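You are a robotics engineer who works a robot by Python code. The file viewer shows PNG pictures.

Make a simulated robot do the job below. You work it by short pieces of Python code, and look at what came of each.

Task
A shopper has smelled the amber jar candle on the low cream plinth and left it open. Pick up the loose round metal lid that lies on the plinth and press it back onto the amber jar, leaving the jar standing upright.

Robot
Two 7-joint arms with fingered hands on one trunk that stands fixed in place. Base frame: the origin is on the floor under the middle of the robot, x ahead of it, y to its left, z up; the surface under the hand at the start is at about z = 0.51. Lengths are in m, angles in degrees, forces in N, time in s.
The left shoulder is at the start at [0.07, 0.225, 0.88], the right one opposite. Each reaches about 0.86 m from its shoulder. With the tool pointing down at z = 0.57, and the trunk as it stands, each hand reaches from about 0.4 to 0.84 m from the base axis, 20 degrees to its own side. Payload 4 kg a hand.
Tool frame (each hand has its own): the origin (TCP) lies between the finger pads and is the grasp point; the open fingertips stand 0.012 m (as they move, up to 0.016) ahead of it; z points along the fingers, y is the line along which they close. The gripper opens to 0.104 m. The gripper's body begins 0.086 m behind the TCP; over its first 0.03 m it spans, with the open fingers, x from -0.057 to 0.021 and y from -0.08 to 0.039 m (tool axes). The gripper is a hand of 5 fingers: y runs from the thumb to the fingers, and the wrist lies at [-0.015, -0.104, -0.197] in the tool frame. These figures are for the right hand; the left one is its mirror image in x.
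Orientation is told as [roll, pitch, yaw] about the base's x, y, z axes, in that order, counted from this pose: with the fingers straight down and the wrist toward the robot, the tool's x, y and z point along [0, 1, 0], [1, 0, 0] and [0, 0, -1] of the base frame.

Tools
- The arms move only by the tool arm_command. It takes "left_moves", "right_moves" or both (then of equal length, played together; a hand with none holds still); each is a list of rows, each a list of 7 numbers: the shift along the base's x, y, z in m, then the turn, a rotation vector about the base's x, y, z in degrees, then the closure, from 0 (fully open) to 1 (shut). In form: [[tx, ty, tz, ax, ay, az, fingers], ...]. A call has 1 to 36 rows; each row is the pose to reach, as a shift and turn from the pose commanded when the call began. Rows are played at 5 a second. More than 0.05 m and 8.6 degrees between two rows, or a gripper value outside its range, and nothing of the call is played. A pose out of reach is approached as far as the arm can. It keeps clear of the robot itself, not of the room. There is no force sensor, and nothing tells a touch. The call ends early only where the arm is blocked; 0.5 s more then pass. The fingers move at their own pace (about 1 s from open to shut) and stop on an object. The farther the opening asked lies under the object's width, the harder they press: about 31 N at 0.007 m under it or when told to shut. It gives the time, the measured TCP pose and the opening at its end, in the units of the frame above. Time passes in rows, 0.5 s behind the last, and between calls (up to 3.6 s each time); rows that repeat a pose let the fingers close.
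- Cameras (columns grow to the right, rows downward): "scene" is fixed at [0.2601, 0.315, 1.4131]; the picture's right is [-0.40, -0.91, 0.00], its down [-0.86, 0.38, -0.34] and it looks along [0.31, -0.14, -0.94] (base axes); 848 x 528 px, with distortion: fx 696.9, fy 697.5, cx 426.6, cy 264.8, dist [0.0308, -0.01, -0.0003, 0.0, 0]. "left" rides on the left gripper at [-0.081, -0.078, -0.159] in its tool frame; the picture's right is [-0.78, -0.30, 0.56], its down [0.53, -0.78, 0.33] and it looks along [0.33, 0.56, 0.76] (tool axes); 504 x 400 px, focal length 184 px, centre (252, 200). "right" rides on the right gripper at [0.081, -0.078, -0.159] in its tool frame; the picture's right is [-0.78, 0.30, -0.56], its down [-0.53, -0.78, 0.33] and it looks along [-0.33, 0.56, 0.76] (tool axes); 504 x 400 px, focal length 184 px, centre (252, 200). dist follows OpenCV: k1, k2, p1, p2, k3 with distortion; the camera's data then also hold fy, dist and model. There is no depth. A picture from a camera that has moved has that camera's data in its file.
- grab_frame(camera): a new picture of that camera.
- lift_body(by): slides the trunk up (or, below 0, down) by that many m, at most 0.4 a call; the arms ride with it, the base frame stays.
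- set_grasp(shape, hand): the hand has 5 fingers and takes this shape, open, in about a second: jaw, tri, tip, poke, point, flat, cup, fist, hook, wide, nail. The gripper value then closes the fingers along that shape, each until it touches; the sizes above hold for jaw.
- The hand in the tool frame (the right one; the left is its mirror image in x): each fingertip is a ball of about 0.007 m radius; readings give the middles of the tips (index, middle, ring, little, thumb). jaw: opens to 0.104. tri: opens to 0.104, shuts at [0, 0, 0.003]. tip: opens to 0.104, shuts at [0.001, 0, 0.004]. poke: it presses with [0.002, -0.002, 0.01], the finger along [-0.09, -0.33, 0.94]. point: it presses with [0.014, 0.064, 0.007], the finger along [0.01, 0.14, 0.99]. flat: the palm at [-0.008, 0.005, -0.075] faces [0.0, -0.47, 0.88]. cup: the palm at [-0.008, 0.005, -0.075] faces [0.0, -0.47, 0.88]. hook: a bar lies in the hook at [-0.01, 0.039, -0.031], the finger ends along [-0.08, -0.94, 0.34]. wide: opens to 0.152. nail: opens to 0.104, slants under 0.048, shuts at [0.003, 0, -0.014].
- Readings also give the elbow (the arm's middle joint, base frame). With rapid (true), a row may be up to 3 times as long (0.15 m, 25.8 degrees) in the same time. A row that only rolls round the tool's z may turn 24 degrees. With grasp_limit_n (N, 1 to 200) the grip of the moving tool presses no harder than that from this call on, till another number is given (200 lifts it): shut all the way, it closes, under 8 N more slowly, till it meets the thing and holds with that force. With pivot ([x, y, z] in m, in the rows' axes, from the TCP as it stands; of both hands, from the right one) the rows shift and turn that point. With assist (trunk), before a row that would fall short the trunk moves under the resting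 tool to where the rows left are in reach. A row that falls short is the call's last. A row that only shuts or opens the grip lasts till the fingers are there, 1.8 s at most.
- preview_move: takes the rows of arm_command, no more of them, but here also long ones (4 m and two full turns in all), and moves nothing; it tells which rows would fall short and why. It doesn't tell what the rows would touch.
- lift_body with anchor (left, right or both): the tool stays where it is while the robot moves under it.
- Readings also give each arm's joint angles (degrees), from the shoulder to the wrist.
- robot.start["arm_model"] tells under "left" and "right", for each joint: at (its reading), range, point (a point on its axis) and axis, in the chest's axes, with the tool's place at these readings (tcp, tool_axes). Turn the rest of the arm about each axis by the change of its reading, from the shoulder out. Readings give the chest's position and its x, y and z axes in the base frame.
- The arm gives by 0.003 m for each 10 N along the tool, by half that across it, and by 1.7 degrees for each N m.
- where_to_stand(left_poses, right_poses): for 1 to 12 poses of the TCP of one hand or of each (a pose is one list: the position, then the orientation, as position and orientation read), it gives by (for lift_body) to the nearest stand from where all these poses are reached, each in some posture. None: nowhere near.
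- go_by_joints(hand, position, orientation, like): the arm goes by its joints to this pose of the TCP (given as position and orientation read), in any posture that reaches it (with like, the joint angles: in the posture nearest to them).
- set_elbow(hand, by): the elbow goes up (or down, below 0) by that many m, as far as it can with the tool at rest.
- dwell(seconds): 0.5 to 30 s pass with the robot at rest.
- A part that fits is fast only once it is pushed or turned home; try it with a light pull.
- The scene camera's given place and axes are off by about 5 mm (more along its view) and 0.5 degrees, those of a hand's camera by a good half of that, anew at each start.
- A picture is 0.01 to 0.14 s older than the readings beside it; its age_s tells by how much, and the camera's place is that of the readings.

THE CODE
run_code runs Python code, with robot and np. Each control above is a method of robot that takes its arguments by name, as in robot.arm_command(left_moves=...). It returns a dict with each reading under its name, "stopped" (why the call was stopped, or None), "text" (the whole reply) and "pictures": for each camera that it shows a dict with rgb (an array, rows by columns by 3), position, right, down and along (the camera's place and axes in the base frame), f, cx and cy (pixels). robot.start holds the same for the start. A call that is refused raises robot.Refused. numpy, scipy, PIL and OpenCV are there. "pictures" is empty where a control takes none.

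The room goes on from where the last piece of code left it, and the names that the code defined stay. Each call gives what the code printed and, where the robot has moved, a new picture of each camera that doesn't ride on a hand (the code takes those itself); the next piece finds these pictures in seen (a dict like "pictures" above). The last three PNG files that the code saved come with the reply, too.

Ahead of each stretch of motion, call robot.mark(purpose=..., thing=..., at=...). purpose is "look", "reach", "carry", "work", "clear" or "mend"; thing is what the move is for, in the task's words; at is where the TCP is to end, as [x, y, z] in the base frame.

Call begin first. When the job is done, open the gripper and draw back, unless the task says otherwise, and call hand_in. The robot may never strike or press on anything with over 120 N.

Request:
begin()

```text
The code runs in /workdir/runs/start0.
t: 0.0
left_position: [0.3804, 0.4786, 0.8232]
left_orientation: [0.0, 0.0, 0.0]
left_grip_width: 0.1036
left_shape: jaw
left_fingertips: [[-0.0061, 0.0579, 0.0028], [0.0109, 0.0583, 0.0041], [0.0286, 0.0599, 0.0005], [0.0422, 0.0573, -0.0193], [-0.0004, -0.0591, 0.0018]]
left_joint angles: [-1.8, 70.6, 48.4, 117.7, 80.1, -103.8, 13.0]
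left_elbow: [0.0794, 0.5398, 0.7865]
right_position: [0.6076, 0.0516, 0.7993]
right_orientation: [0.1, 0.1, 0.1]
right_grip_width: 0.1038
right_shape: jaw
right_fingertips: [[0.0058, 0.0582, 0.0034], [-0.0111, 0.059, 0.0041], [-0.0277, 0.0587, 0.0003], [-0.0434, 0.0573, -0.0192], [0.0, -0.0587, 0.002]]
right_joint angles: [83.7, 2.2, -59.4, 79.1, 41.0, -102.2, 59.0]
right_elbow: [0.3983, -0.2189, 0.8517]
trunk travel left (down, up): [-0.375, 0.565]
chest position: [-0.0011, -0.0001, 0.8794]
chest axes: [[1.0, 0.0, -0.0001], [0.0, 1.0, -0.0002], [0.0001, 0.0002, 1.0]]
at 0 s; pictures: scene
```

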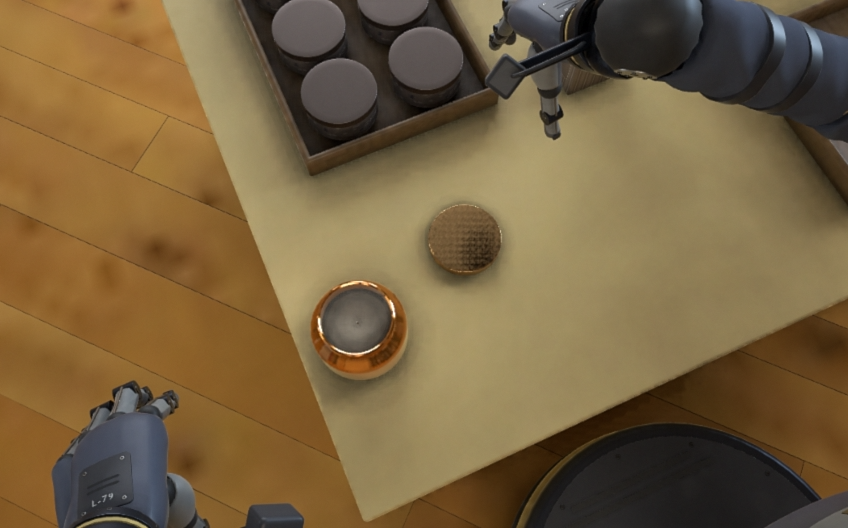

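```python
from PIL import Image
import cv2, json
s=robot.start
print({k:v for k,v in s.items() if k not in('pictures','text')})
P0={}
for c in ['scene','left','right']:
    r=robot.grab_frame(camera=c)
    p=r['pictures'][c]; P0[c]=p
    print(c,{k:v for k,v in p.items() if k!='rgb'})
Image.fromarray(P0['left']['rgb']).resize((1008,800),Image.LANCZOS).save('l.png')
Image.fromarray(P0['right']['rgb']).resize((1008,800),Image.LANCZOS).save('r.png')
Image.fromarray(P0['scene']['rgb'][180:400,280:530]).resize((1250,1100),Image.BICUBIC).save('s.png')
```

```text
{'stopped': None, 't': 0.0, 'left_position': [0.3804, 0.4786, 0.8232], 'left_orientation': [0.0, 0.0, 0.0], 'left_grip_width': 0.1036, 'left_shape': 'jaw', 'left_fingertips': [[-0.0061, 0.0579, 0.0028], [0.0109, 0.0583, 0.0041], [0.0286, 0.0599, 0.0005], [0.0422, 0.0573, -0.0193], [-0.0004, -0.0591, 0.0018]], 'left_joint angles': [-1.8, 70.6, 48.4, 117.7, 80.1, -103.8, 13.0], 'left_elbow': [0.0794, 0.5398, 0.7865], 'right_position': [0.6076, 0.0516, 0.7993], 'right_orientation': [0.1, 0.1, 0.1], 'right_grip_width': 0.1038, 'right_shape': 'jaw', 'right_fingertips': [[0.0058, 0.0582, 0.0034], [-0.0111, 0.059, 0.0041], [-0.0277, 0.0587, 0.0003], [-0.0434, 0.0573, -0.0192], [0.0, -0.0587, 0.002]], 'right_joint angles': [83.7, 2.2, -59.4, 79.1, 41.0, -102.2, 59.0], 'right_elbow': [0.3983, -0.2189, 0.8517], 'trunk travel left (down, up)': [-0.375, 0.565], 'chest position': [-0.0011, -0.0001, 0.8794], 'chest axes': [[1.0, 0.0, -0.0001], [0.0, 1.0, -0.0002], [0.0001, 0.0002, 1.0]], 'arm_model': {'left': {'at': [-1.79, 70.58, 48.36, 117.73, 80.08, -103.79, 13.02], 'range': [[-66.0, 170.0], [-23.0, 147.0], [-147.0, 147.0], [2.0, 144.0], [-164.0, 164.0], [-115.0, 115.0], [-172.0, 172.0]], 'point': [[0.0699, 0.1548, 0.0001], [0.0699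, 0.2248, 0.0001], [0.0689, 0.3182, -0.0328], [0.0802, 0.541, -0.0958], [0.1471, 0.5383, -0.0199], [0.2761, 0.4921, 0.1403], [0.3092, 0.4921, 0.0963]], 'axis': [[0.0, -1.0, -0.0002], [0.9995, 0.0, -0.0311], [0.0103, -0.9432, 0.3321], [0.7275, -0.2208, -0.6496], [-0.6121, 0.2191, -0.7599], [-0.1801, -0.9742, -0.1358], [-0.602, 0.0, 0.7985]], 'slides': [False, False, False, False, False, False, False], 'tcp': [0.3806, 0.4771, -0.057], 'tool_axes': [[0.0002, 1.0, 0.0002], [1.0, -0.0002, 0.0002], [0.0002, 0.0002, -1.0]]}, 'right': {'at': [83.74, 2.17, -59.45, 79.07, 41.02, -102.2, 59.0], 'range': [[-66.0, 170.0], [-23.0, 147.0], [-147.0, 147.0], [2.0, 144.0], [-164.0, 164.0], [-115.0, 115.0], [-172.0, 172.0]], 'point': [[0.0699, -0.1552, 0.0], [0.0699, -0.2252, 0.0], [0.1682, -0.2289, -0.0108], [0.3994, -0.2205, -0.0259], [0.4458, -0.1414, 0.0169], [0.5037, 0.0352, 0.1165], [0.5368, 0.0353, 0.0725]], 'axis': [[0.0, -1.0, -0.0002], [-0.1089, 0.0002, -0.994], [0.9933, -0.0378, -0.1089], [0.0747, -0.5082, 0.858], [0.2745, 0.8377, 0.4722], [0.6856, -0.5148, 0.5147], [0.601, 0.0013, -0.7993]], 'slides': [False, False, False, False, False, False, False], 'tcp': [0.6079, 0.0505, -0.0809], 'tool_axes': [[-0.001, 1.0, 0.0009], [1.0, 0.001, -0.001], [-0.001, 0.0009, -1.0]]}}}
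scene {'position': array([0.2601, 0.315 , 1.4131]), 'right': array([-0.4044, -0.9146,  0.    ]), 'down': array([-0.8592,  0.3799, -0.3427]), 'along': array([ 0.3134, -0.1386, -0.9395]), 'f': 696.9, 'cx': 426.6, 'cy': 264.8, 'fy': 697.5, 'dist': array([ 0.0308, -0.01  , -0.0003,  0.    ,  0.    ]), 'model': 'radial', 'age_s': 0.069}
left {'position': array([0.3024, 0.3966, 0.9819]), 'right': array([-0.298 , -0.7759, -0.5559]), 'down': array([-0.7765,  0.5359, -0.3316]), 'along': array([ 0.5553,  0.3329, -0.7622]), 'f': 184.2, 'cx': 252.0, 'cy': 200.0, 'age_s': 0.039}
right {'position': array([0.5298, 0.1306, 0.9573]), 'right': array([ 0.2979, -0.7761,  0.5559]), 'down': array([-0.7765, -0.5357, -0.3318]), 'along': array([ 0.5552, -0.3328, -0.7622]), 'f': 184.2, 'cx': 252.0, 'cy': 200.0, 'age_s': 0.023}
at 0 s; pictures: l.png, r.png, s.png
```

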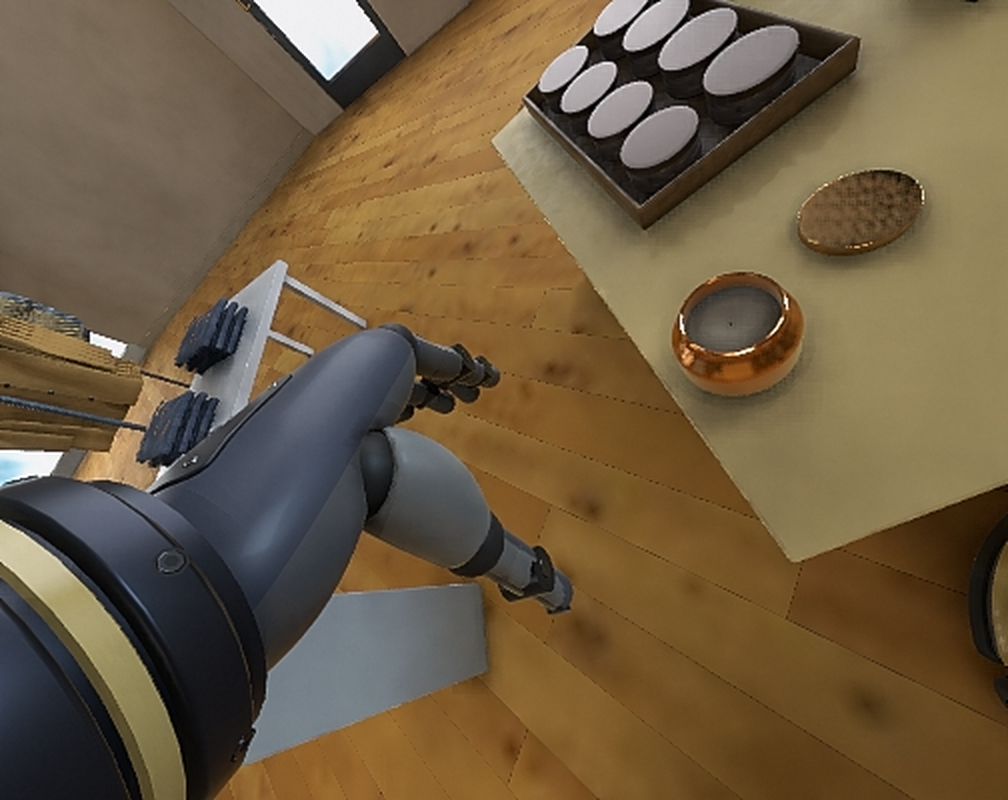

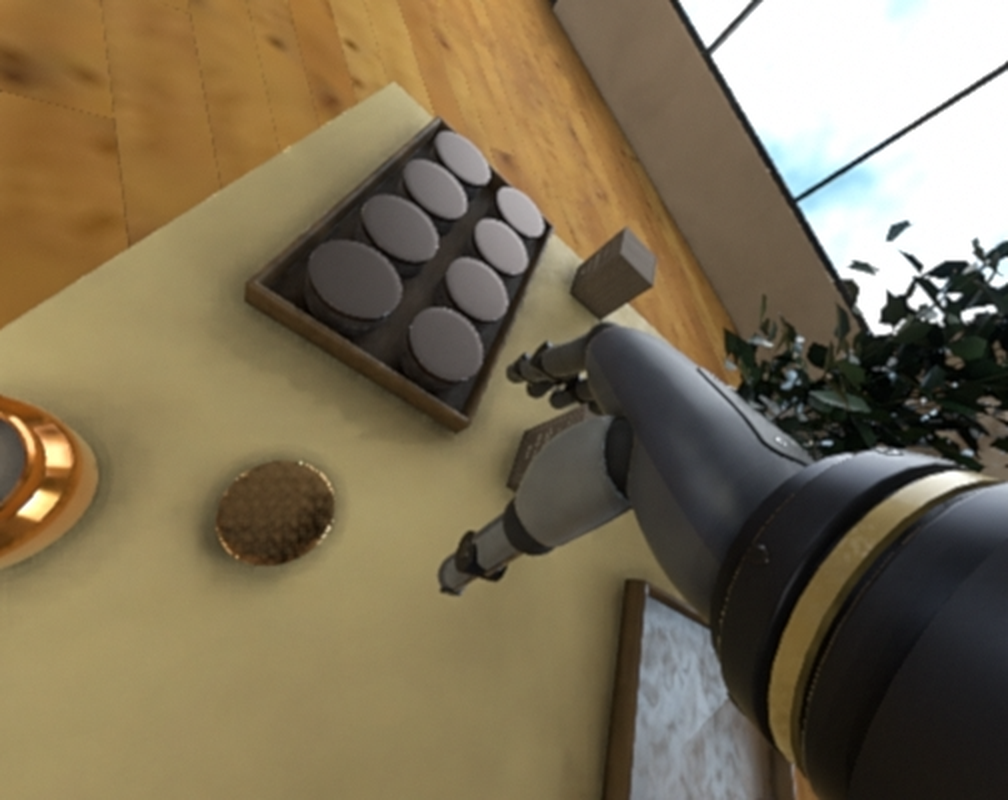

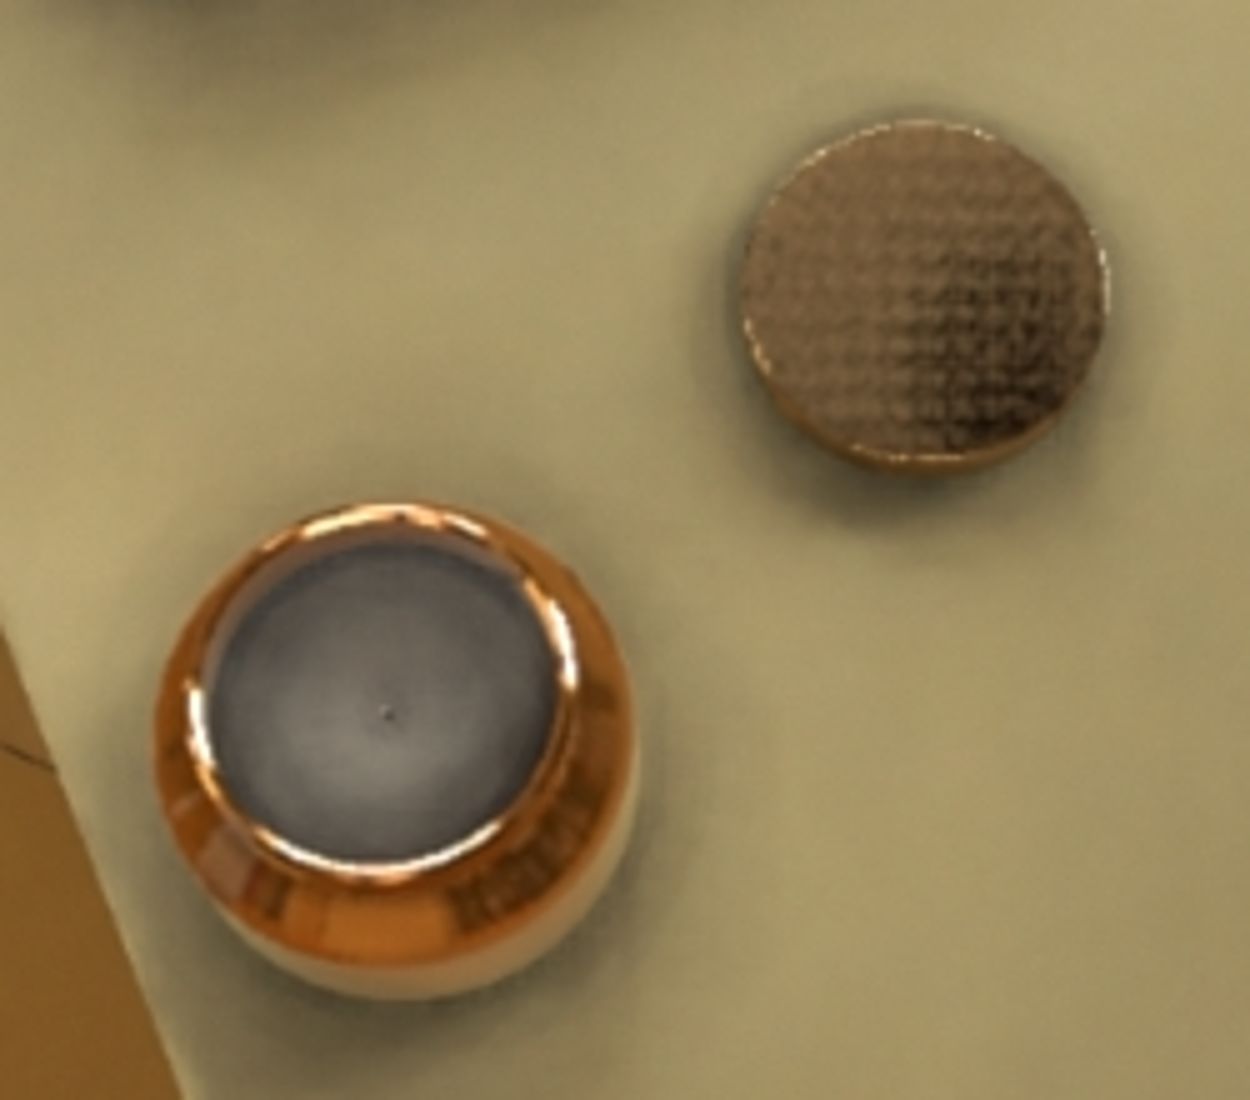

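```python
def ray(p,uv):
    uv=np.atleast_2d(np.array(uv,float))
    K=np.array([[p['f'],0,p['cx']],[0,p.get('fy',p['f']),p['cy']],[0,0,1]])
    d=np.array(p.get('dist',np.zeros(5)),float)
    n=cv2.undistortPoints(uv.reshape(-1,1,2),K,d).reshape(-1,2)
    v=n[:,:1]*p['right']+n[:,1:]*p['down']+p['along']
    return v/np.linalg.norm(v,axis=1,keepdims=True)
def onz(p,uv,z):
    v=ray(p,uv); t=(z-p['position'][2])/v[:,2]
    return p['position']+v*t[:,None]
def proj(p,X):
    X=np.atleast_2d(X)-p['position']
    x=X@p['right']/(X@p['along']); y=X@p['down']/(X@p['along'])
    k1,k2,p1,p2,k3=p.get('dist',np.zeros(5))
    r2=x*x+y*y; g=1+k1*r2+k2*r2**2+k3*r2**3
    xd=x*g+2*p1*x*y+p2*(r2+2*x*x); yd=y*g+p1*(r2+2*y*y)+2*p2*x*y
    return np.c_[p['f']*xd+p['cx'],p.get('fy',p['f'])*yd+p['cy']]
def tri(obs):
    A=np.zeros((3,3));b=np.zeros(3)
    for p,uv in obs:
        v=ray(p,uv)[0];M=np.eye(3)-np.outer(v,v);A+=M;b+=M@p['position']
    X=np.linalg.solve(A,b)
    return X,[np.round(proj(p,X)[0]-uv,2) for p,uv in obs]
def crop(p,x0,y0,x1,y1,s,name,pts=None):
    im=cv2.resize(p['rgb'][y0:y1,x0:x1],None,fx=s,fy=s,interpolation=cv2.INTER_CUBIC)
    if pts is not None:
        for P,col in pts:
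            for u,v in P:
                cv2.circle(im,(int(round((u-x0+.5)*s-.5)),int(round((v-y0+.5)*s-.5))),1,col,-1)
    if name: Image.fromarray(im).save(name)
    return im
S,L,R=P0['scene'],P0['left'],P0['right']
print('lid',tri([(S,(464.6,237.5)),(L,(430.5,105)),(R,(137.5,256))]))
print('wick',tri([(S,(357,322.3)),(L,(365.3,161.7))]))
print('corner',tri([(S,(366,521)),(L,(396,281))]))
print('tray corner',tri([(S,(311,175)),(L,(322,114)),(R,(123,150))]))
crop(L,325,70,475,210,8,'l.png')
crop(R,0,180,190,300,7,'r.png')
```

```text
lid (array([0.57182453, 0.12205889, 0.53092762]), [array([-1.15, -1.1 ]), array([-2.79,  0.23]), array([0.21, 3.49])])
wick (array([0.49807138, 0.30205914, 0.60109028]), [array([-0.52, -0.22]), array([0.37, 0.04])])
corner (array([0.292587  , 0.38358319, 0.47995373]), [array([ 0.11, -2.5 ]), array([0.3 , 1.56])])
tray corner (array([0.75510563, 0.27764826, 0.51992175]), [array([-0.33, -3.45]), array([-0.03,  0.39]), array([-1.5 ,  1.15])])
at 0 s; pictures: l.png, r.png
```

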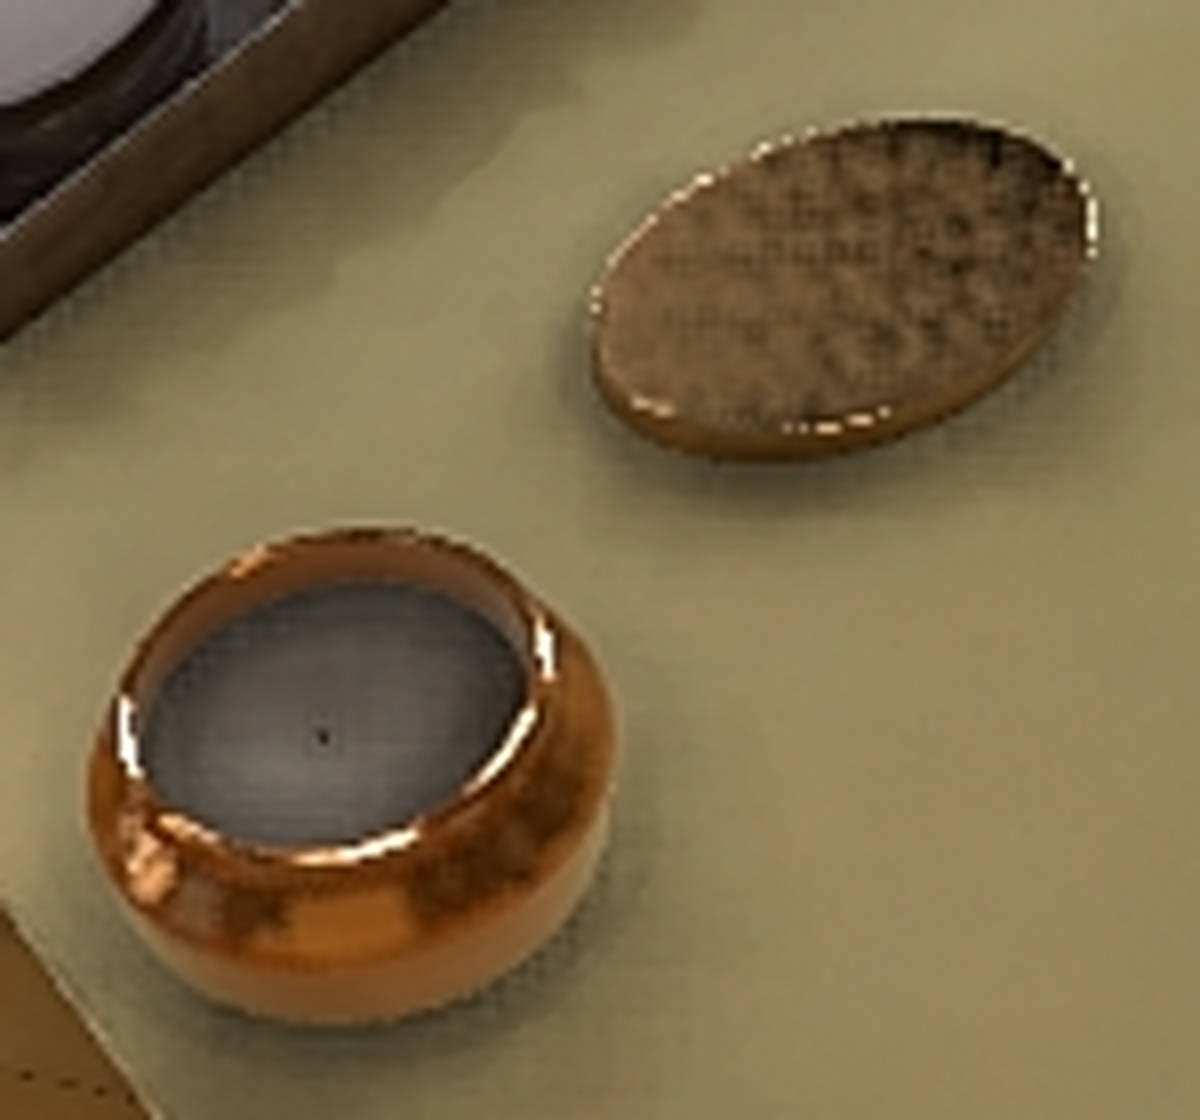

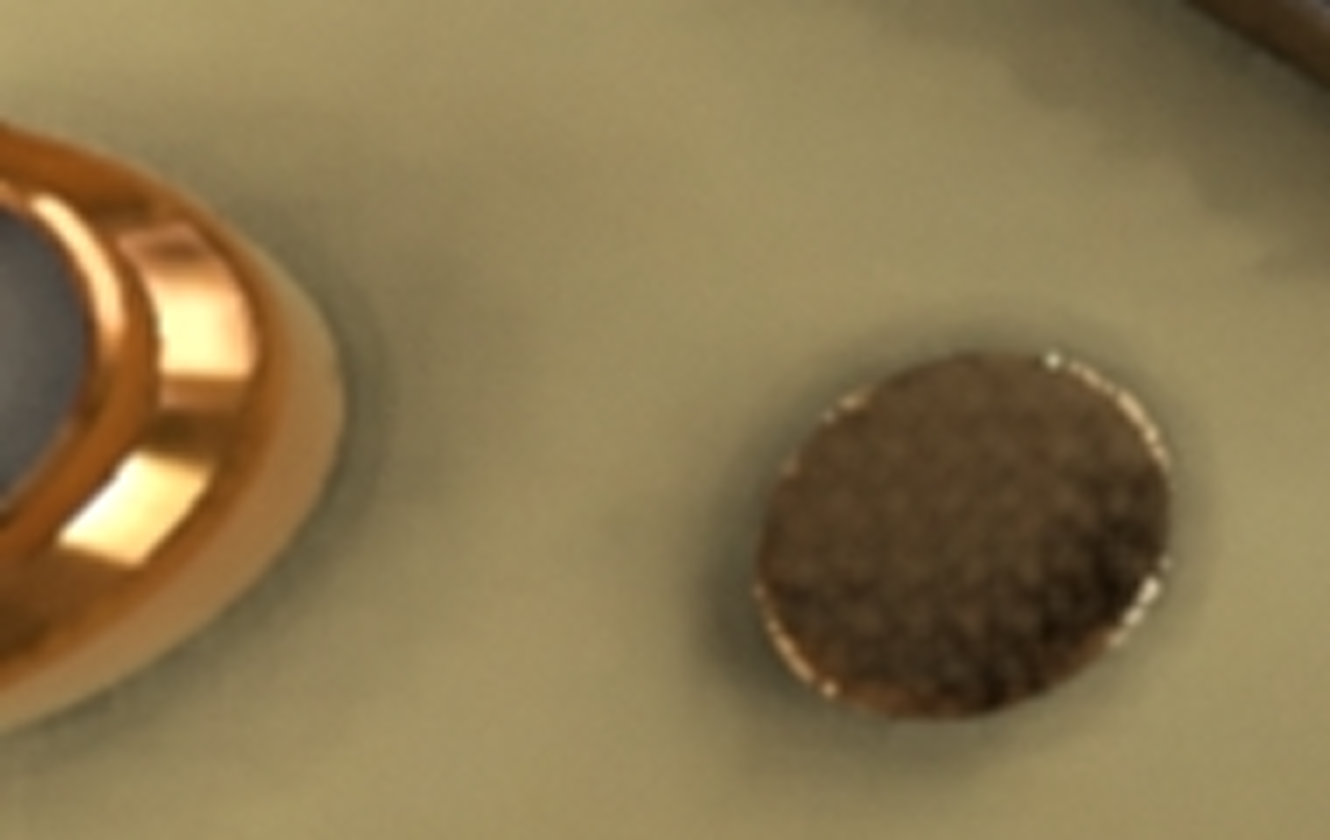

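```python
from scipy.optimize import least_squares
from scipy.spatial.transform import Rotation as Rot
def un(pts,x0,y0,s): 
    a=np.array(pts,float); return np.c_[x0+(a[:,0]+.5)/s-.5,y0+(a[:,1]+.5)/s-.5]
lidS=un([(920,121),(860,131),(810,160),(770,205),(746,280),(750,330),(765,368),(860,451),(900,458),(940,458),(1100,320),(1106,280),(1095,240),(985,135)],280,180,5)
lidL=un([(597,300),(612,260),(655,215),(700,181),(765,150),(810,133),(900,118),(960,116),(1020,130),(1070,165),(1092,215),(1092,250),(880,413),(830,427),(790,428),(660,408),(635,402)],325,70,8)
lidR=un([(1053,359),(1100,380),(1135,410),(1165,465),(1165,565),(1150,595),(1120,638),(830,690),(795,660),(770,620),(758,590),(790,465),(830,415),(852,400)],0,180,7)
jarS=un([(400,513),(320,522),(470,525),(555,610),(570,670),(490,830),(430,862),(370,870),(300,858),(260,832),(205,760),(193,700)],280,180,5)
jarL=un([(250,560),(125,710),(130,765),(175,822),(320,857),(400,838),(490,770),(528,720),(546,660),(540,630),(370,535)],325,70,8)
jarR=un([(40,205),(75,240),(100,285),(112,330)],0,180,7)
def fitc(p,uv,z):
    X=onz(p,uv,z)[:,:2]
    f=lambda q:np.linalg.norm(X-q[:2],axis=1)-q[2]
    r=least_squares(f,[*X.mean(0),.05]); return np.round(r.x,4),round(np.std(r.fun),4)
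for z in (.52,.53,.54):
    print('lid',z,fitc(S,lidS,z),fitc(L,lidL,z),fitc(R,lidR,z))
for z in (.59,.6,.61,.62):
    print('jar',z,fitc(S,jarS,z),fitc(L,jarL,z))
```

```text
lid 0.52 (array([0.5739, 0.1189, 0.0501]), np.float64(0.0006)) (array([0.5818, 0.1127, 0.0509]), np.float64(0.0005)) (array([0.5818, 0.1233, 0.0498]), np.float64(0.0003))
lid 0.53 (array([0.5704, 0.1211, 0.0495]), np.float64(0.0005)) (array([0.5757, 0.1189, 0.0498]), np.float64(0.0005)) (array([0.5806, 0.1235, 0.0487]), np.float64(0.0003))
lid 0.54 (array([0.5668, 0.1233, 0.049 ]), np.float64(0.0005)) (array([0.5697, 0.125 , 0.0487]), np.float64(0.0005)) (array([0.5794, 0.1236, 0.0476]), np.float64(0.0003))
jar 0.59 (array([0.5076, 0.3001, 0.0458]), np.float64(0.0005)) (array([0.5168, 0.2938, 0.0467]), np.float64(0.0006))
jar 0.6 (array([0.5046, 0.3002, 0.0453]), np.float64(0.0005)) (array([0.5113, 0.2964, 0.0455]), np.float64(0.0006))
jar 0.61 (array([0.5016, 0.3004, 0.0447]), np.float64(0.0005)) (array([0.5059, 0.2991, 0.0443]), np.float64(0.0006))
jar 0.62 (array([0.4986, 0.3006, 0.0442]), np.float64(0.0005)) (array([0.5004, 0.3017, 0.0432]), np.float64(0.0006))
at 0 s; pictures: none, as the robot has not moved
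```

```python
botL=un([(600,385),(630,425),(690,455),(760,463),(840,455),(920,430),(990,390)],325,70,8)
botS=un([(790,425),(850,463),(920,476),(980,466),(1030,438)],280,180,5)
for p,top,bot in((L,lidL,botL),(S,lidS,botS)):
    c,_=fitc(p,top,.532)
    for z in(.525,.522,.519,.516,.513):
        print(z,np.round(np.linalg.norm(onz(p,bot,z)[:,:2]-c[:2],axis=1)-c[2],4))
print('tray',onz(S,[(311,175),(497,104)],.51),'sign',onz(S,[(567,94),(606,80)],.51))
print('plinth',onz(S,[(366,521),(165,5),(845,298)],.51))
def rows_to(d,rv,g,n): return [[*(np.array(d)*(i+1)/n),*(np.array(rv)*(i+1)/n),g] for i in range(n)]
p0=np.array(s['right_position'])
for yaw in(0,20,35,50):
    rows=[[*(np.array(q)-p0),0,0,yaw,0] for q in([.575,.122,.62],[.575,.122,.526],[.575,.122,.66],[.502,.3,.66],[.502,.3,.60])]
    print(yaw,robot.preview_move(right_moves=rows)['text'])
```

```text
0.525 [0.0011 0.0029 0.0047 0.005  0.0048 0.004  0.0023]
0.522 [0.0002 0.0014 0.0027 0.0028 0.0027 0.0021 0.0009]
0.519 [-0.0005 -0.0001  0.0007  0.0006  0.0006  0.0003 -0.0005]
0.516 [-0.0012 -0.0015 -0.0013 -0.0016 -0.0015 -0.0015 -0.0017]
0.513 [-0.0017 -0.0028 -0.0032 -0.0037 -0.0036 -0.0033 -0.0029]
0.525 [0.0028 0.0029 0.0024 0.0016 0.0003]
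0.522 [ 0.002   0.0019  0.0014  0.0007 -0.0004]
0.519 [ 0.0012  0.0009  0.0003 -0.0003 -0.0011]
0.516 [ 0.0004 -0.0001 -0.0007 -0.0012 -0.0018]
0.513 [-0.0003 -0.0012 -0.0018 -0.0021 -0.0025]
tray [[ 0.75513288  0.27875396  0.51      ]
 [ 0.75357861 -0.01888912  0.51      ]] sign [[ 0.72639187 -0.12292211  0.51      ]
 [ 0.72425235 -0.18839757  0.51      ]]
plinth [[ 0.28896285  0.38253071  0.51      ]
 [ 1.12826723  0.38350093  0.51      ]
 [ 0.29065758 -0.31292793  0.51      ]]
0 right hand would fall short: row 4, 5 (row 4: the arm would meet the robot's body; short by 0.071 m and 0.0 degrees; no clear posture reaches the last pose from here; it does with the tool turned by [30.0, 0.0, 0.0] degrees about the base axes; with assist the robot looks for a place from which the rows are in reach)
right fingertips at the last pose, as now bent (base frame): [[0.56, 0.305, 0.597], [0.561, 0.288, 0.596], [0.561, 0.271, 0.6], [0.56, 0.256, 0.619], [0.443, 0.299, 0.598]]
20 right hand would fall short: row 4, 5 (row 4: the arm would meet the robot's body; short by 0.032 m and 0.0 degrees; no clear posture reaches the last pose from here; it does with the tool turned by [14.0, 5.0, 0.0] degrees about the base axes; with assist the robot looks for a place from which the rows are in reach)
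right fingertips at the last pose, as now bent (base frame): [[0.555, 0.325, 0.597], [0.562, 0.309, 0.596], [0.567, 0.293, 0.6], [0.571, 0.278, 0.619], [0.447, 0.279, 0.598]]
35 right hand would fall short: row 4, 5 (row 4: the arm would meet the robot's body; short by 0.009 m and 0.0 degrees; no clear posture reaches the last pose from here; it does with the tool turned by [12.0, 9.0, 0.0] degrees about the base axes; with assist the robot looks for a place from which the rows are in reach)
right fingertips at the last pose, as now bent (base frame): [[0.546, 0.337, 0.597], [0.557, 0.324, 0.596], [0.567, 0.31, 0.6], [0.574, 0.297, 0.619], [0.454, 0.265, 0.598]]
50 right hand would fall short: row 5 (row 5: the arm would meet the robot's body; short by 0.01 m and 0.0 degrees; the last pose is in reach with the trunk moved by -0.05 m; with assist the robot looks for a place from which the rows are in reach)
right fingertips at the last pose, as now bent (base frame): [[0.535, 0.347, 0.597], [0.549, 0.337, 0.596], [0.562, 0.326, 0.6], [0.572, 0.315, 0.619], [0.465, 0.254, 0.598]]
at 0 s; pictures: scene
```

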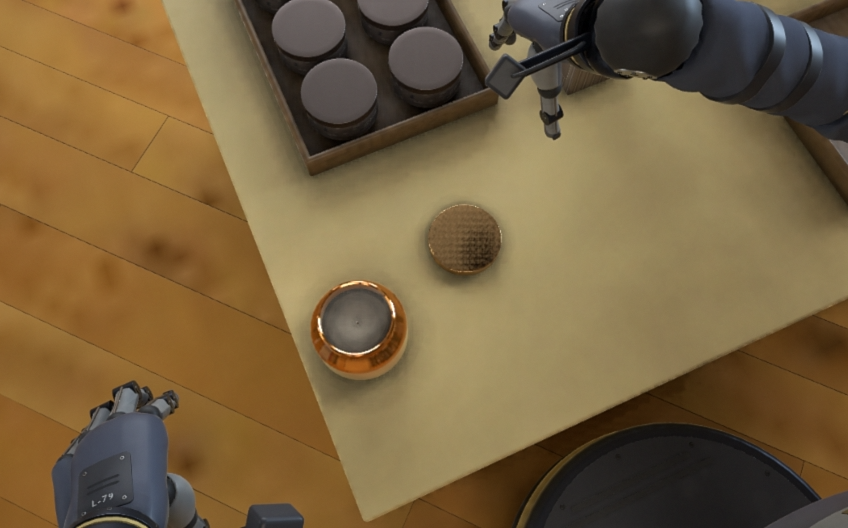

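```python
for yaw in(60,70,80,90):
    rows=[[*(np.array(q)-p0),0,0,yaw,0] for q in([.575,.122,.62],[.575,.122,.526],[.575,.122,.66],[.502,.3,.66],[.502,.3,.60],[.502,.3,.585],[.502,.32,.60],[.502,.34,.60])]
    print(yaw,robot.preview_move(right_moves=rows)['text'])
r=robot.preview_move(right_moves=rows); print({k:v for k,v in r.items() if k not in('pictures','text')})
```

```text
60 right hand would fall short: row 7, 8 (row 7: the arm would meet the robot's body; short by 0.022 m and 0.0 degrees; no clear posture reaches the last pose from here; it does with the tool turned by [14.0, 4.0, 0.0] degrees about the base axes; with assist the robot looks for a place from which the rows are in reach)
right fingertips at the last pose, as now bent (base frame): [[0.526, 0.392, 0.597], [0.541, 0.385, 0.596], [0.556, 0.376, 0.6], [0.568, 0.367, 0.619], [0.473, 0.288, 0.598]]
70 right hand would fall short: row 7, 8 (row 7: the arm would meet the robot's body; short by 0.023 m and 0.0 degrees; no clear posture reaches the last pose from here; it does with the tool turned by [14.0, -5.0, 0.0] degrees about the base axes; with assist the robot looks for a place from which the rows are in reach)
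right fingertips at the last pose, as now bent (base frame): [[0.517, 0.396, 0.597], [0.533, 0.391, 0.596], [0.549, 0.385, 0.6], [0.562, 0.378, 0.619], [0.482, 0.284, 0.598]]
80 right hand would fall short: row 5, 6, 7, 8 (row 5: the arm would meet the robot's body; short by 0.018 m and 0.0 degrees; no clear posture reaches the last pose from here; it does with the tool turned by [30.0, -5.0, 0.0] degrees about the base axes; with assist the robot looks for a place from which the rows are in reach)
right fingertips at the last pose, as now bent (base frame): [[0.507, 0.397, 0.597], [0.523, 0.395, 0.596], [0.54, 0.392, 0.6], [0.555, 0.388, 0.619], [0.492, 0.281, 0.598]]
90 right hand would fall short: row 4, 5, 6, 7, 8 (row 4: the arm would meet the robot's body; short by 0.011 m and 0.0 degrees; no clear posture reaches the last pose from here; it does with the tool turned by [21.0, -21.0, 0.0] degrees about the base axes; with assist the robot looks for a place from which the rows are in reach)
right fingertips at the last pose, as now bent (base frame): [[0.496, 0.397, 0.597], [0.513, 0.398, 0.596], [0.53, 0.398, 0.6], [0.545, 0.396, 0.619], [0.503, 0.28, 0.598]]
{'stopped': None, 'right hand would fall short': "row 4, 5, 6, 7, 8 (row 4: the arm would meet the robot's body; short by 0.011 m and 0.0 degrees; no clear posture reaches the last pose from here; it does with the tool turned by [21.0, -21.0, 0.0] degrees about the base axes; with assist the robot looks for a place from which the rows are in reach)", 'right fingertips at the last pose, as now bent (base frame)': [[0.496, 0.397, 0.597], [0.513, 0.398, 0.596], [0.53, 0.398, 0.6], [0.545, 0.396, 0.619], [0.503, 0.28, 0.598]]}
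at 0 s; pictures: scene
```

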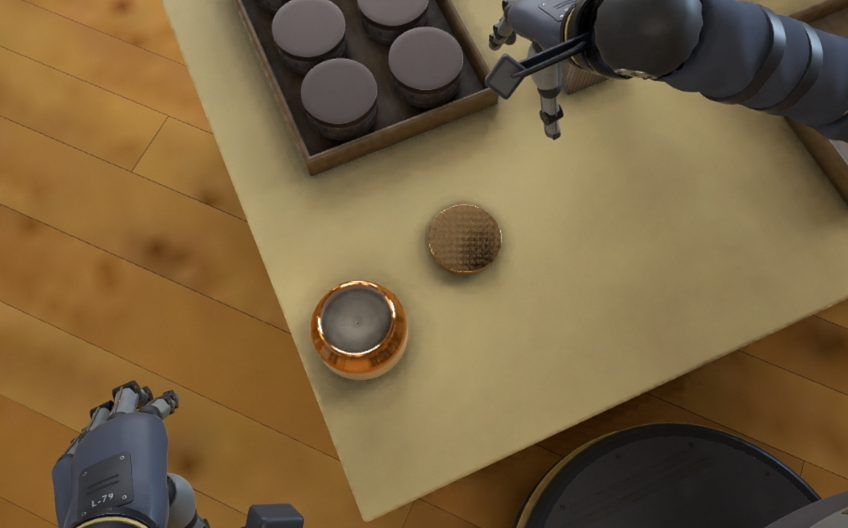

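```python
pl=np.array(s['left_position'])
for yaw in(0,-20,-35,-50):
    rows=[[*(np.array(q)-pl),0,0,yaw,0] for q in([.50,.27,.69],[.575,.122,.60],[.575,.122,.526],[.575,.122,.60],[.54,.21,.66],[.502,.3,.66],[.502,.3,.60],[.502,.3,.585],[.482,.32,.585],[.48,.34,.75])]
    print(yaw,robot.preview_move(left_moves=rows)['text'])
```

```text
0 every row is in reach
left fingertips at the last pose, as now bent (base frame): [[0.538, 0.333, 0.747], [0.539, 0.35, 0.746], [0.54, 0.367, 0.75], [0.537, 0.382, 0.769], [0.421, 0.339, 0.748]]
-20 every row is in reach
left fingertips at the last pose, as now bent (base frame): [[0.533, 0.313, 0.747], [0.54, 0.329, 0.746], [0.546, 0.344, 0.75], [0.549, 0.36, 0.769], [0.425, 0.359, 0.748]]
-35 every row is in reach
left fingertips at the last pose, as now bent (base frame): [[0.524, 0.301, 0.747], [0.535, 0.314, 0.746], [0.546, 0.327, 0.75], [0.552, 0.341, 0.769], [0.432, 0.373, 0.748]]
-50 every row is in reach
left fingertips at the last pose, as now bent (base frame): [[0.513, 0.29, 0.747], [0.527, 0.301, 0.746], [0.54, 0.311, 0.75], [0.55, 0.323, 0.769], [0.442, 0.384, 0.748]]
at 0 s; pictures: scene
```

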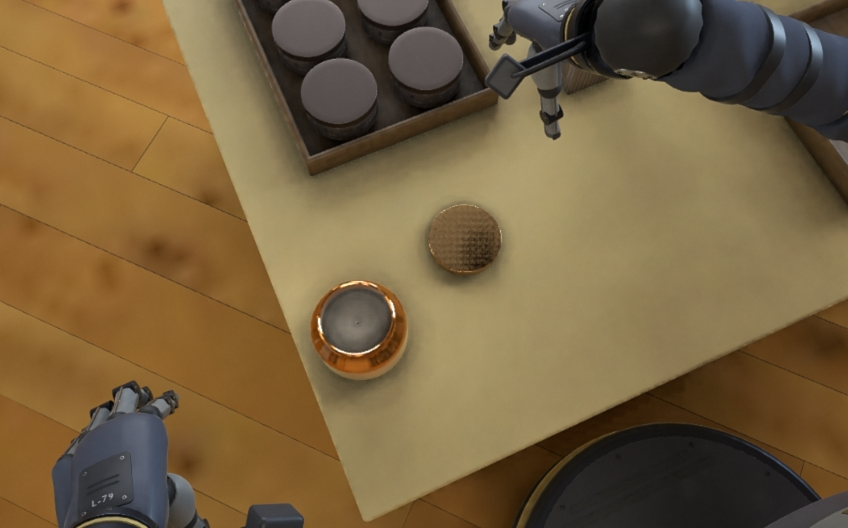

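```python
R0=np.array([[0,1,0],[1,0,0],[0,0,-1.]]).T
def Rtool(o): return Rot.from_euler('xyz',o,degrees=True).as_matrix()@R0
cmd={'p':pl.copy(),'R':Rot.identity(),'g':0.0}
log=[]
def show(r):
    print('stopped',r['stopped'],'t',r['t'],'pos',r['left_position'],'ori',r['left_orientation'],'w',r['left_grip_width'])
    print(' tips',r['left_fingertips'],'\n joints',r['left_joint angles'],'elbow',r['left_elbow'],'chest',r.get('chest position'))
def mkrows(way):
    # way: list of absolute (position, [roll,pitch,yaw], closure)
    rows=[]
    for p,o,g in way:
        Rr=Rot.from_euler('xyz',o,degrees=True)
        rows.append([*map(float,np.array(p)-cmd['p']),*map(float,(Rr*cmd['R'].inv()).as_rotvec(degrees=True)),float(g)])
    return rows
def play(way,**kw):
    r=robot.arm_command(left_moves=mkrows(way),**kw)
    p,o,g=way[-1]; cmd.update(p=np.array(p,float),R=Rot.from_euler('xyz',o,degrees=True),g=g)
    show(r); log.append(r); return r
def line(p1,o1,g1,n,ease=True):
    p0_=cmd['p'];o0=cmd['R'].as_euler('xyz',degrees=True);g0=cmd['g']
    out=[]
    for i in range(1,n+1):
        t=i/n
        if ease: t=.5*t+.5*(3*t*t-2*t**3)
        out.append((p0_+(np.array(p1)-p0_)*t,o0+(np.array(o1)-o0)*t,g0+(g1-g0)*t))
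    return out
def snap(c='left'):
    r=robot.grab_frame(camera=c); p=r['pictures'][c]; p['r']={k:v for k,v in r.items() if k not in('pictures','text')}; return p
robot.mark(purpose='reach',thing='round metal lid',at=[.575,.122,.526])
r=robot.set_grasp(shape='wide',hand='left'); show(r)
r=play(line([.455,.345,.735],[0,0,-14],0.1,6))
L1=snap()
print({k:v for k,v in L1.items() if k!='rgb'})
Image.fromarray(L1['rgb']).resize((1260,1000),Image.LANCZOS).save('l.png')
```

```text
stopped None t 0.9 pos [0.3805, 0.4786, 0.8232] ori [0.0, 0.0, 0.0] w 0.15
 tips [[-0.0056, 0.0818, -0.0131], [0.0103, 0.0819, -0.0119], [0.0275, 0.0801, -0.013], [0.0452, 0.0738, -0.0336], [0.0, -0.0836, -0.0135]] 
 joints [-1.8, 70.6, 48.4, 117.7, 80.1, -103.8, 13.0] elbow [0.0794, 0.5398, 0.7865] chest [-0.0011, -0.0001, 0.8794]
stopped None t 2.8 pos [0.4562, 0.3431, 0.7339] ori [-0.1, 0.2, -13.9] w 0.1375
 tips [[-0.0058, 0.0724, -0.0063], [0.0107, 0.075, -0.0062], [0.0282, 0.0761, -0.0101], [0.0449, 0.0729, -0.0305], [0.0002, -0.0722, -0.0055]] 
 joints [-7.5, 98.8, 12.9, 124.7, 84.3, -55.6, 27.3] elbow [0.0991, 0.549, 0.9315] chest [-0.0012, -0.0001, 0.8797]
{'position': array([0.3599, 0.284 , 0.8936]), 'right': array([-0.4746, -0.684 , -0.554 ]), 'down': array([-0.6259,  0.7048, -0.334 ]), 'along': array([ 0.6189,  0.1882, -0.7626]), 'f': 184.2, 'cx': 252.0, 'cy': 200.0, 'age_s': 0.023, 'r': {'stopped': None, 'taken': ''}}
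at 3 s; pictures: scene, l.png
```

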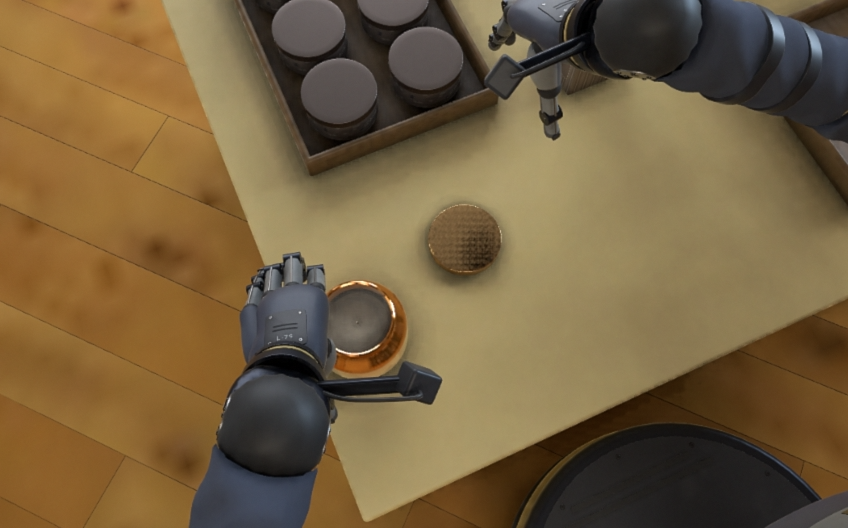

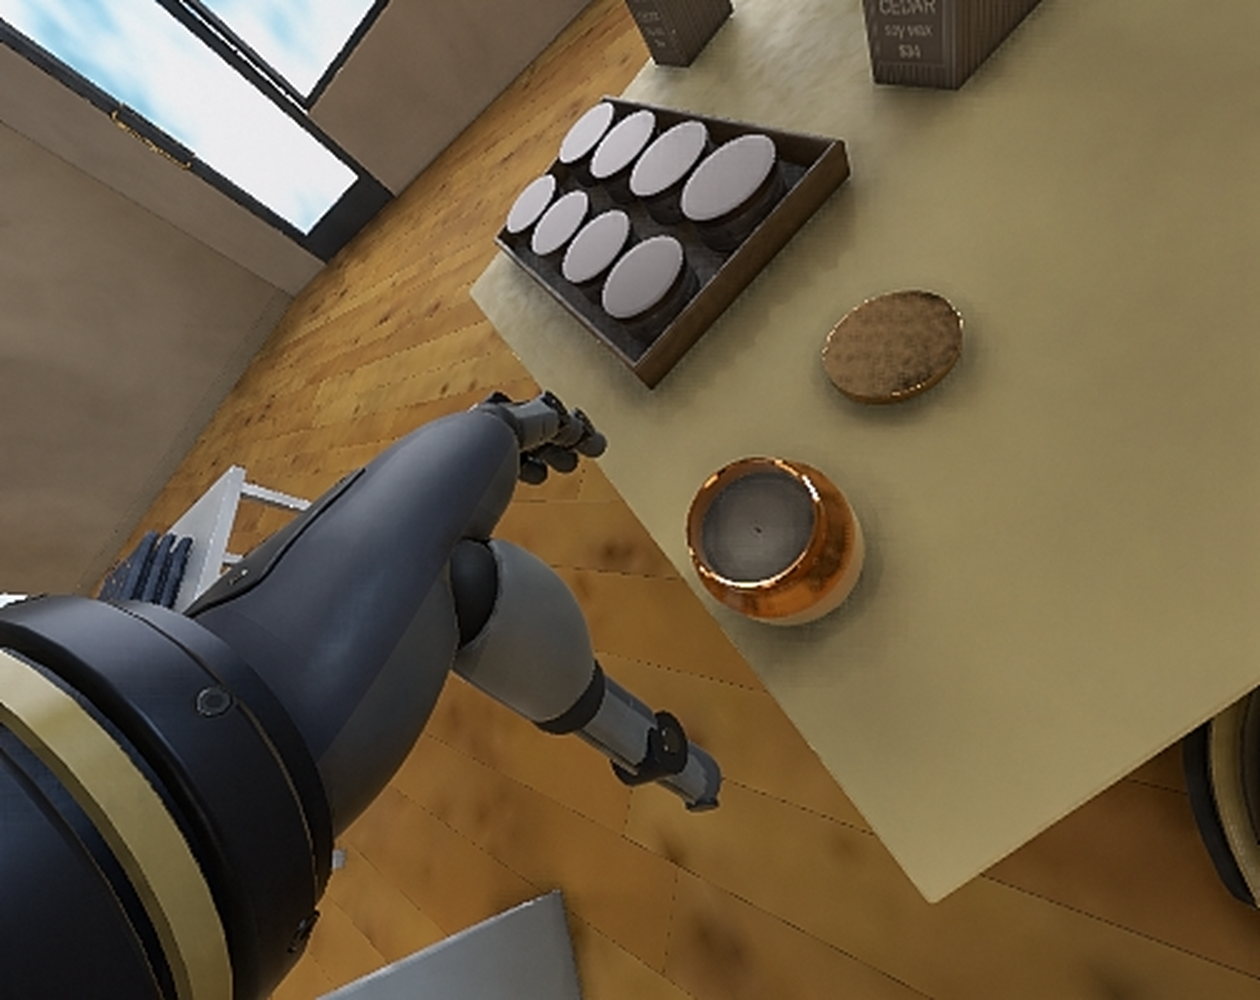

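```python
way=line([.575,.122,.585],[0,0,-35],0.16,9)
way=[(p+np.array([0,0,.022*np.sin(np.pi*(i+1)/9)]),o,g) for i,(p,o,g) in enumerate(way)]
pv=robot.preview_move(left_moves=mkrows(way)); print(pv['text'])
if 'every row' in pv['text']:
    r=play(way)
    L2=snap(); R2=snap('right')
    print({k:v for k,v in L2.items() if k!='rgb'})
    Image.fromarray(L2['rgb']).resize((1260,1000),Image.LANCZOS).save('l.png')
    Image.fromarray(R2['rgb']).resize((1008,800),Image.LANCZOS).save('r.png')
```

```text
left hand would fall short: row 9 (row 9: joint 1, 2 at its end (1 is at the shoulder); short by 0.016 m and 1.0 degrees; another posture of the arm reaches the last pose; with assist the robot looks for a place from which the rows are in reach)
left fingertips at the last pose, as now bent (base frame): [[0.631, 0.074, 0.591], [0.642, 0.087, 0.591], [0.654, 0.1, 0.595], [0.66, 0.115, 0.616], [0.516, 0.162, 0.59]]
at 3 s; pictures: scene
```

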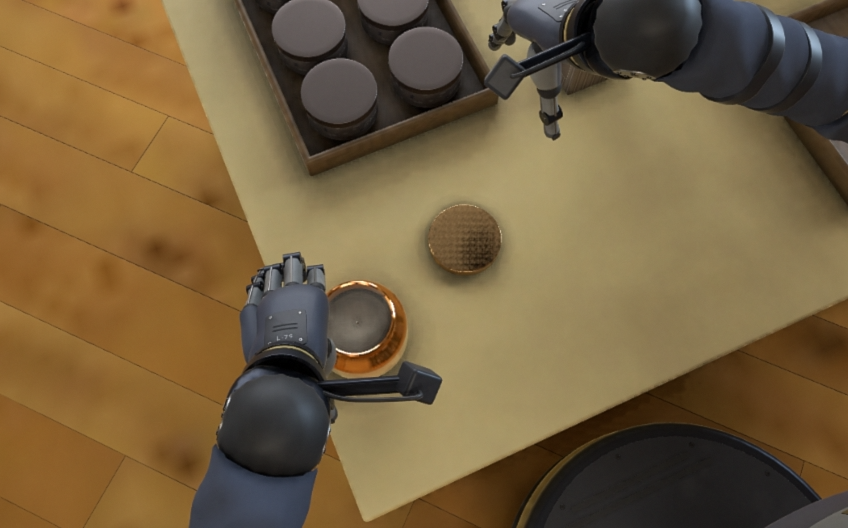

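```python
def seg(a,b,n):
    return [(np.array(a[0])+(np.array(b[0])-np.array(a[0]))*i/n, np.array(a[1],float)+(np.array(b[1],float)-np.array(a[1],float))*i/n, a[2]+(b[2]-a[2])*i/n) for i in range(1,n+1)]
for yaw in (0,-14,-25,-35,-45):
  for arc in (0,.022):
    way=line([.575,.122,.585],[0,0,yaw],0.16,9)
    way=[(p+np.array([0,0,arc*np.sin(np.pi*(i+1)/9)]),o,g) for i,(p,o,g) in enumerate(way)]
    o=[0,0,yaw]
    way+=seg(way[-1],([.575,.122,.524],o,.16),3)
    way+=seg(way[-1],([.57,.135,.64],o,.16),4)
    way+=seg(way[-1],([.502,.30,.66],o,.16),6)
    way+=seg(way[-1],([.502,.30,.60],o,.16),3)
    pv=robot.preview_move(left_moves=mkrows(way)); print(yaw,arc,pv['text'].split('\n')[0])
```

```text
0 0 left hand would fall short: row 8, 9, 10, 11, 12, 13, 14, 15 (row 8: joint 1, 2 at its end (1 is at the shoulder); short by 0.018 m and 1.0 degrees; another posture of the arm reaches the last pose; with assist the robot looks for a place from which the rows are in reach)
0 0.022 left hand would fall short: row 8, 9, 10, 11, 12, 13, 14, 15 (row 8: joint 1, 2 at its end (1 is at the shoulder); short by 0.014 m and 1.0 degrees; another posture of the arm reaches the last pose; with assist the robot looks for a place from which the rows are in reach)
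-14 0 left hand would fall short: row 8, 9, 10, 11, 12, 13, 14, 15 (row 8: joint 1, 2 at its end (1 is at the shoulder); short by 0.005 m and 0.0 degrees; another posture of the arm reaches the last pose; with assist the robot looks for a place from which the rows are in reach)
-14 0.022 left hand would fall short: row 9, 10, 11, 12, 13, 14, 15 (row 9: joint 1, 2 at its end (1 is at the shoulder); short by 0.027 m and 0.0 degrees; another posture of the arm reaches the last pose; with assist the robot looks for a place from which the rows are in reach)
-25 0 left hand would fall short: row 9, 10, 11, 12, 13, 14 (row 9: joint 1, 2 at its end (1 is at the shoulder); short by 0.02 m and 1.0 degrees; another posture of the arm reaches the last pose; with assist the robot looks for a place from which the rows are in reach)
-25 0.022 left hand would fall short: row 9, 10, 11, 12, 13, 14 (row 9: joint 1, 2 at its end (1 is at the shoulder); short by 0.019 m and 1.0 degrees; another posture of the arm reaches the last pose; with assist the robot looks for a place from which the rows are in reach)
-35 0 left hand would fall short: row 9, 10, 11, 12, 13, 14 (row 9: joint 1, 2 at its end (1 is at the shoulder); short by 0.016 m and 1.0 degrees; another posture of the arm reaches the last pose; with assist the robot looks for a place from which the rows are in reach)
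-35 0.022 left hand would fall short: row 9, 10, 11, 12, 13, 14 (row 9: joint 1, 2 at its end (1 is at the shoulder); short by 0.016 m and 1.0 degrees; another posture of the arm reaches the last pose; with assist the robot looks for a place from which the rows are in reach)
-45 0 left hand would fall short: row 9, 10, 11, 12, 13, 14 (row 9: joint 1, 2 at its end (1 is at the shoulder); short by 0.015 m and 1.0 degrees; another posture of the arm reaches the last pose; with assist the robot looks for a place from which the rows are in reach)
-45 0.022 left hand would fall short: row 9, 10, 11, 12, 13, 14 (row 9: joint 1, 2 at its end (1 is at the shoulder); short by 0.015 m and 1.0 degrees; another posture of the arm reaches the last pose; with assist the robot looks for a place from which the rows are in reach)
at 3 s; pictures: scene
```

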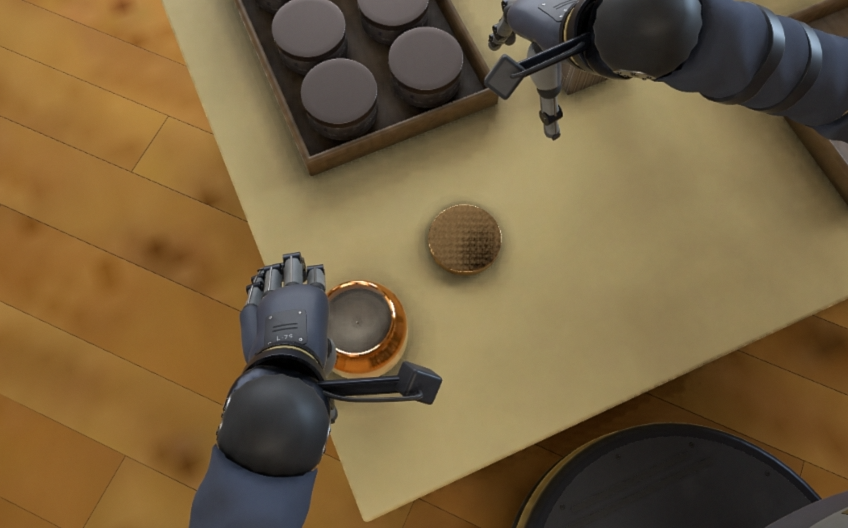

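```python
am=s['arm_model']['left']; q_at=np.array(am['at']); rng=np.array(am['range']); chest=np.array([-0.0011,-0.0001,0.8795])
def fk(q):
    Rm=np.eye(3);t=np.zeros(3);pts=[]
    for i in range(7):
        a=np.array(am['axis'][i]);a/=np.linalg.norm(a);p=np.array(am['point'][i])
        pts.append(Rm@p+t+chest)
        Ri=Rot.from_rotvec(a*np.radians(q[i]-q_at[i])).as_matrix()
        t=t+Rm@(p-Ri@p);Rm=Rm@Ri
    return Rm@np.array(am['tcp'])+t+chest,Rm@np.array(am['tool_axes']).T,np.array(pts)
def ik(p,o,q0,ez=None):
    def f(q):
        P,Rm,pts=fk(q)
        e=[*(P-p)*100,*Rot.from_matrix(Rm@Rtool(o).T).as_rotvec()*10,*(q-q0)*1e-4]
        if ez is not None:e.append((pts[3][2]-ez)*30)
        return e
    r=least_squares(f,q0);return r.x,r.cost
q=np.array(log[-1]['left_joint angles']); print(fk(q)[0],fk(q)[2][3])
for ez in np.arange(.92,.74,-.02):
    q,c=ik(cmd['p'],[0,0,-14],q,ez); print(round(ez,2),np.round(q),np.round(fk(q)[2][3],3),round(c,4))
for tgt in([.575,.122,.585],[.575,.122,.524],[.502,.3,.66],[.502,.3,.61]):
  for ez in(.75,.8,.85,.9):
    qq,c=ik(np.array(tgt),[0,0,-35],np.array([50,40,0,80,60,-70,20.]),ez); print(tgt,ez,np.round(qq),np.round(fk(qq)[2][3],3),round(c,4))
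```

```text
[0.45440307 0.34284056 0.73425084] [0.09530044 0.55009282 0.93159067]
0.92 [-10.  97.  17. 124.  84. -58.  26.] [0.096 0.552 0.92 ] 0.0
0.9 [-29.  93.  38. 124.  82. -62.  26.] [0.098 0.553 0.9  ] 0.0
0.88 [-105.   92.  115.  124.   81.  -65.   25.] [0.102 0.554 0.88 ] 0.0001
0.86 [-144.   95.  157.  124.   79.  -69.   25.] [0.106 0.553 0.86 ] 0.0
0.84 [-153.   99.  168.  124.   78.  -73.   24.] [0.111 0.55  0.84 ] 0.0
0.82 [-156.  103.  174.  124.   76.  -77.   23.] [0.117 0.546 0.82 ] 0.0
0.8 [-157.  106.  177.  124.   74.  -81.   22.] [0.123 0.541 0.8  ] 0.0
0.78 [-158.  111.  180.  124.   72.  -85.   20.] [0.131 0.534 0.78 ] 0.0
0.76 [-158.  115.  182.  124.   70.  -89.   19.] [0.14  0.525 0.76 ] 0.0
0.74 [-157.  119.  184.  124.   68.  -94.   17.] [0.15  0.513 0.74 ] 0.0
[0.575, 0.122, 0.585] 0.75 [ 58.  41. -64. 100.  56. -62.  20.] [0.295 0.427 0.75 ] 0.0
[0.575, 0.122, 0.585] 0.8 [ 71.  44. -81. 100.  60. -53.  26.] [0.308 0.439 0.8  ] 0.0
[0.575, 0.122, 0.585] 0.85 [ 84.  44. -99. 100.  64. -45.  32.] [0.319 0.439 0.85 ] 0.0001
[0.575, 0.122, 0.585] 0.9 [  96.   41. -116.  100.   67.  -35.   39.] [0.329 0.427 0.9  ] 0.0001
[0.575, 0.122, 0.524] 0.75 [ 59.  41. -75.  96.  53. -51.  23.] [0.295 0.428 0.75 ] 0.0
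[0.575, 0.122, 0.524] 0.8 [ 72.  42. -93.  96.  57. -43.  31.] [0.314 0.432 0.8  ] 0.0001
[0.575, 0.122, 0.524] 0.85 [  85.   40. -112.   96.   58.  -34.   40.] [0.332 0.423 0.85 ] 0.0001
[0.575, 0.122, 0.524] 0.9 [  97.   35. -129.   96.   57.  -24.   53.] [0.349 0.4   0.9  ] 0.0001
[0.502, 0.3, 0.66] 0.75 [ 31.  62. -20. 113.  74. -74.  -3.] [0.169 0.512 0.75 ] 0.0
[0.502, 0.3, 0.66] 0.8 [ 43.  70. -38. 113.  79. -64.   0.] [0.164 0.531 0.8  ] 0.0
[0.502, 0.3, 0.66] 0.85 [ 69.  76. -70. 113.  84. -55.   2.] [0.164 0.54  0.85 ] 0.0
[0.502, 0.3, 0.66] 0.9 [ 106.   76. -113.  113.   89.  -45.    2.] [0.167 0.54  0.9  ] 0.0001
[0.502, 0.3, 0.61] 0.75 [ 27.  63. -26. 112.  72. -65.  -4.] [0.156 0.516 0.75 ] 0.0
[0.502, 0.3, 0.61] 0.8 [ 42.  71. -47. 112.  76. -55.  -0.] [0.159 0.533 0.8  ] 0.0
[0.502, 0.3, 0.61] 0.85 [ 71.  75. -82. 112.  81. -46.   2.] [0.167 0.539 0.85 ] 0.0001
[0.502, 0.3, 0.61] 0.9 [ 106.   73. -122.  112.   86.  -36.    4.] [0.178 0.536 0.9  ] 0.0001
at 3 s; pictures: none, as the robot has not moved
```

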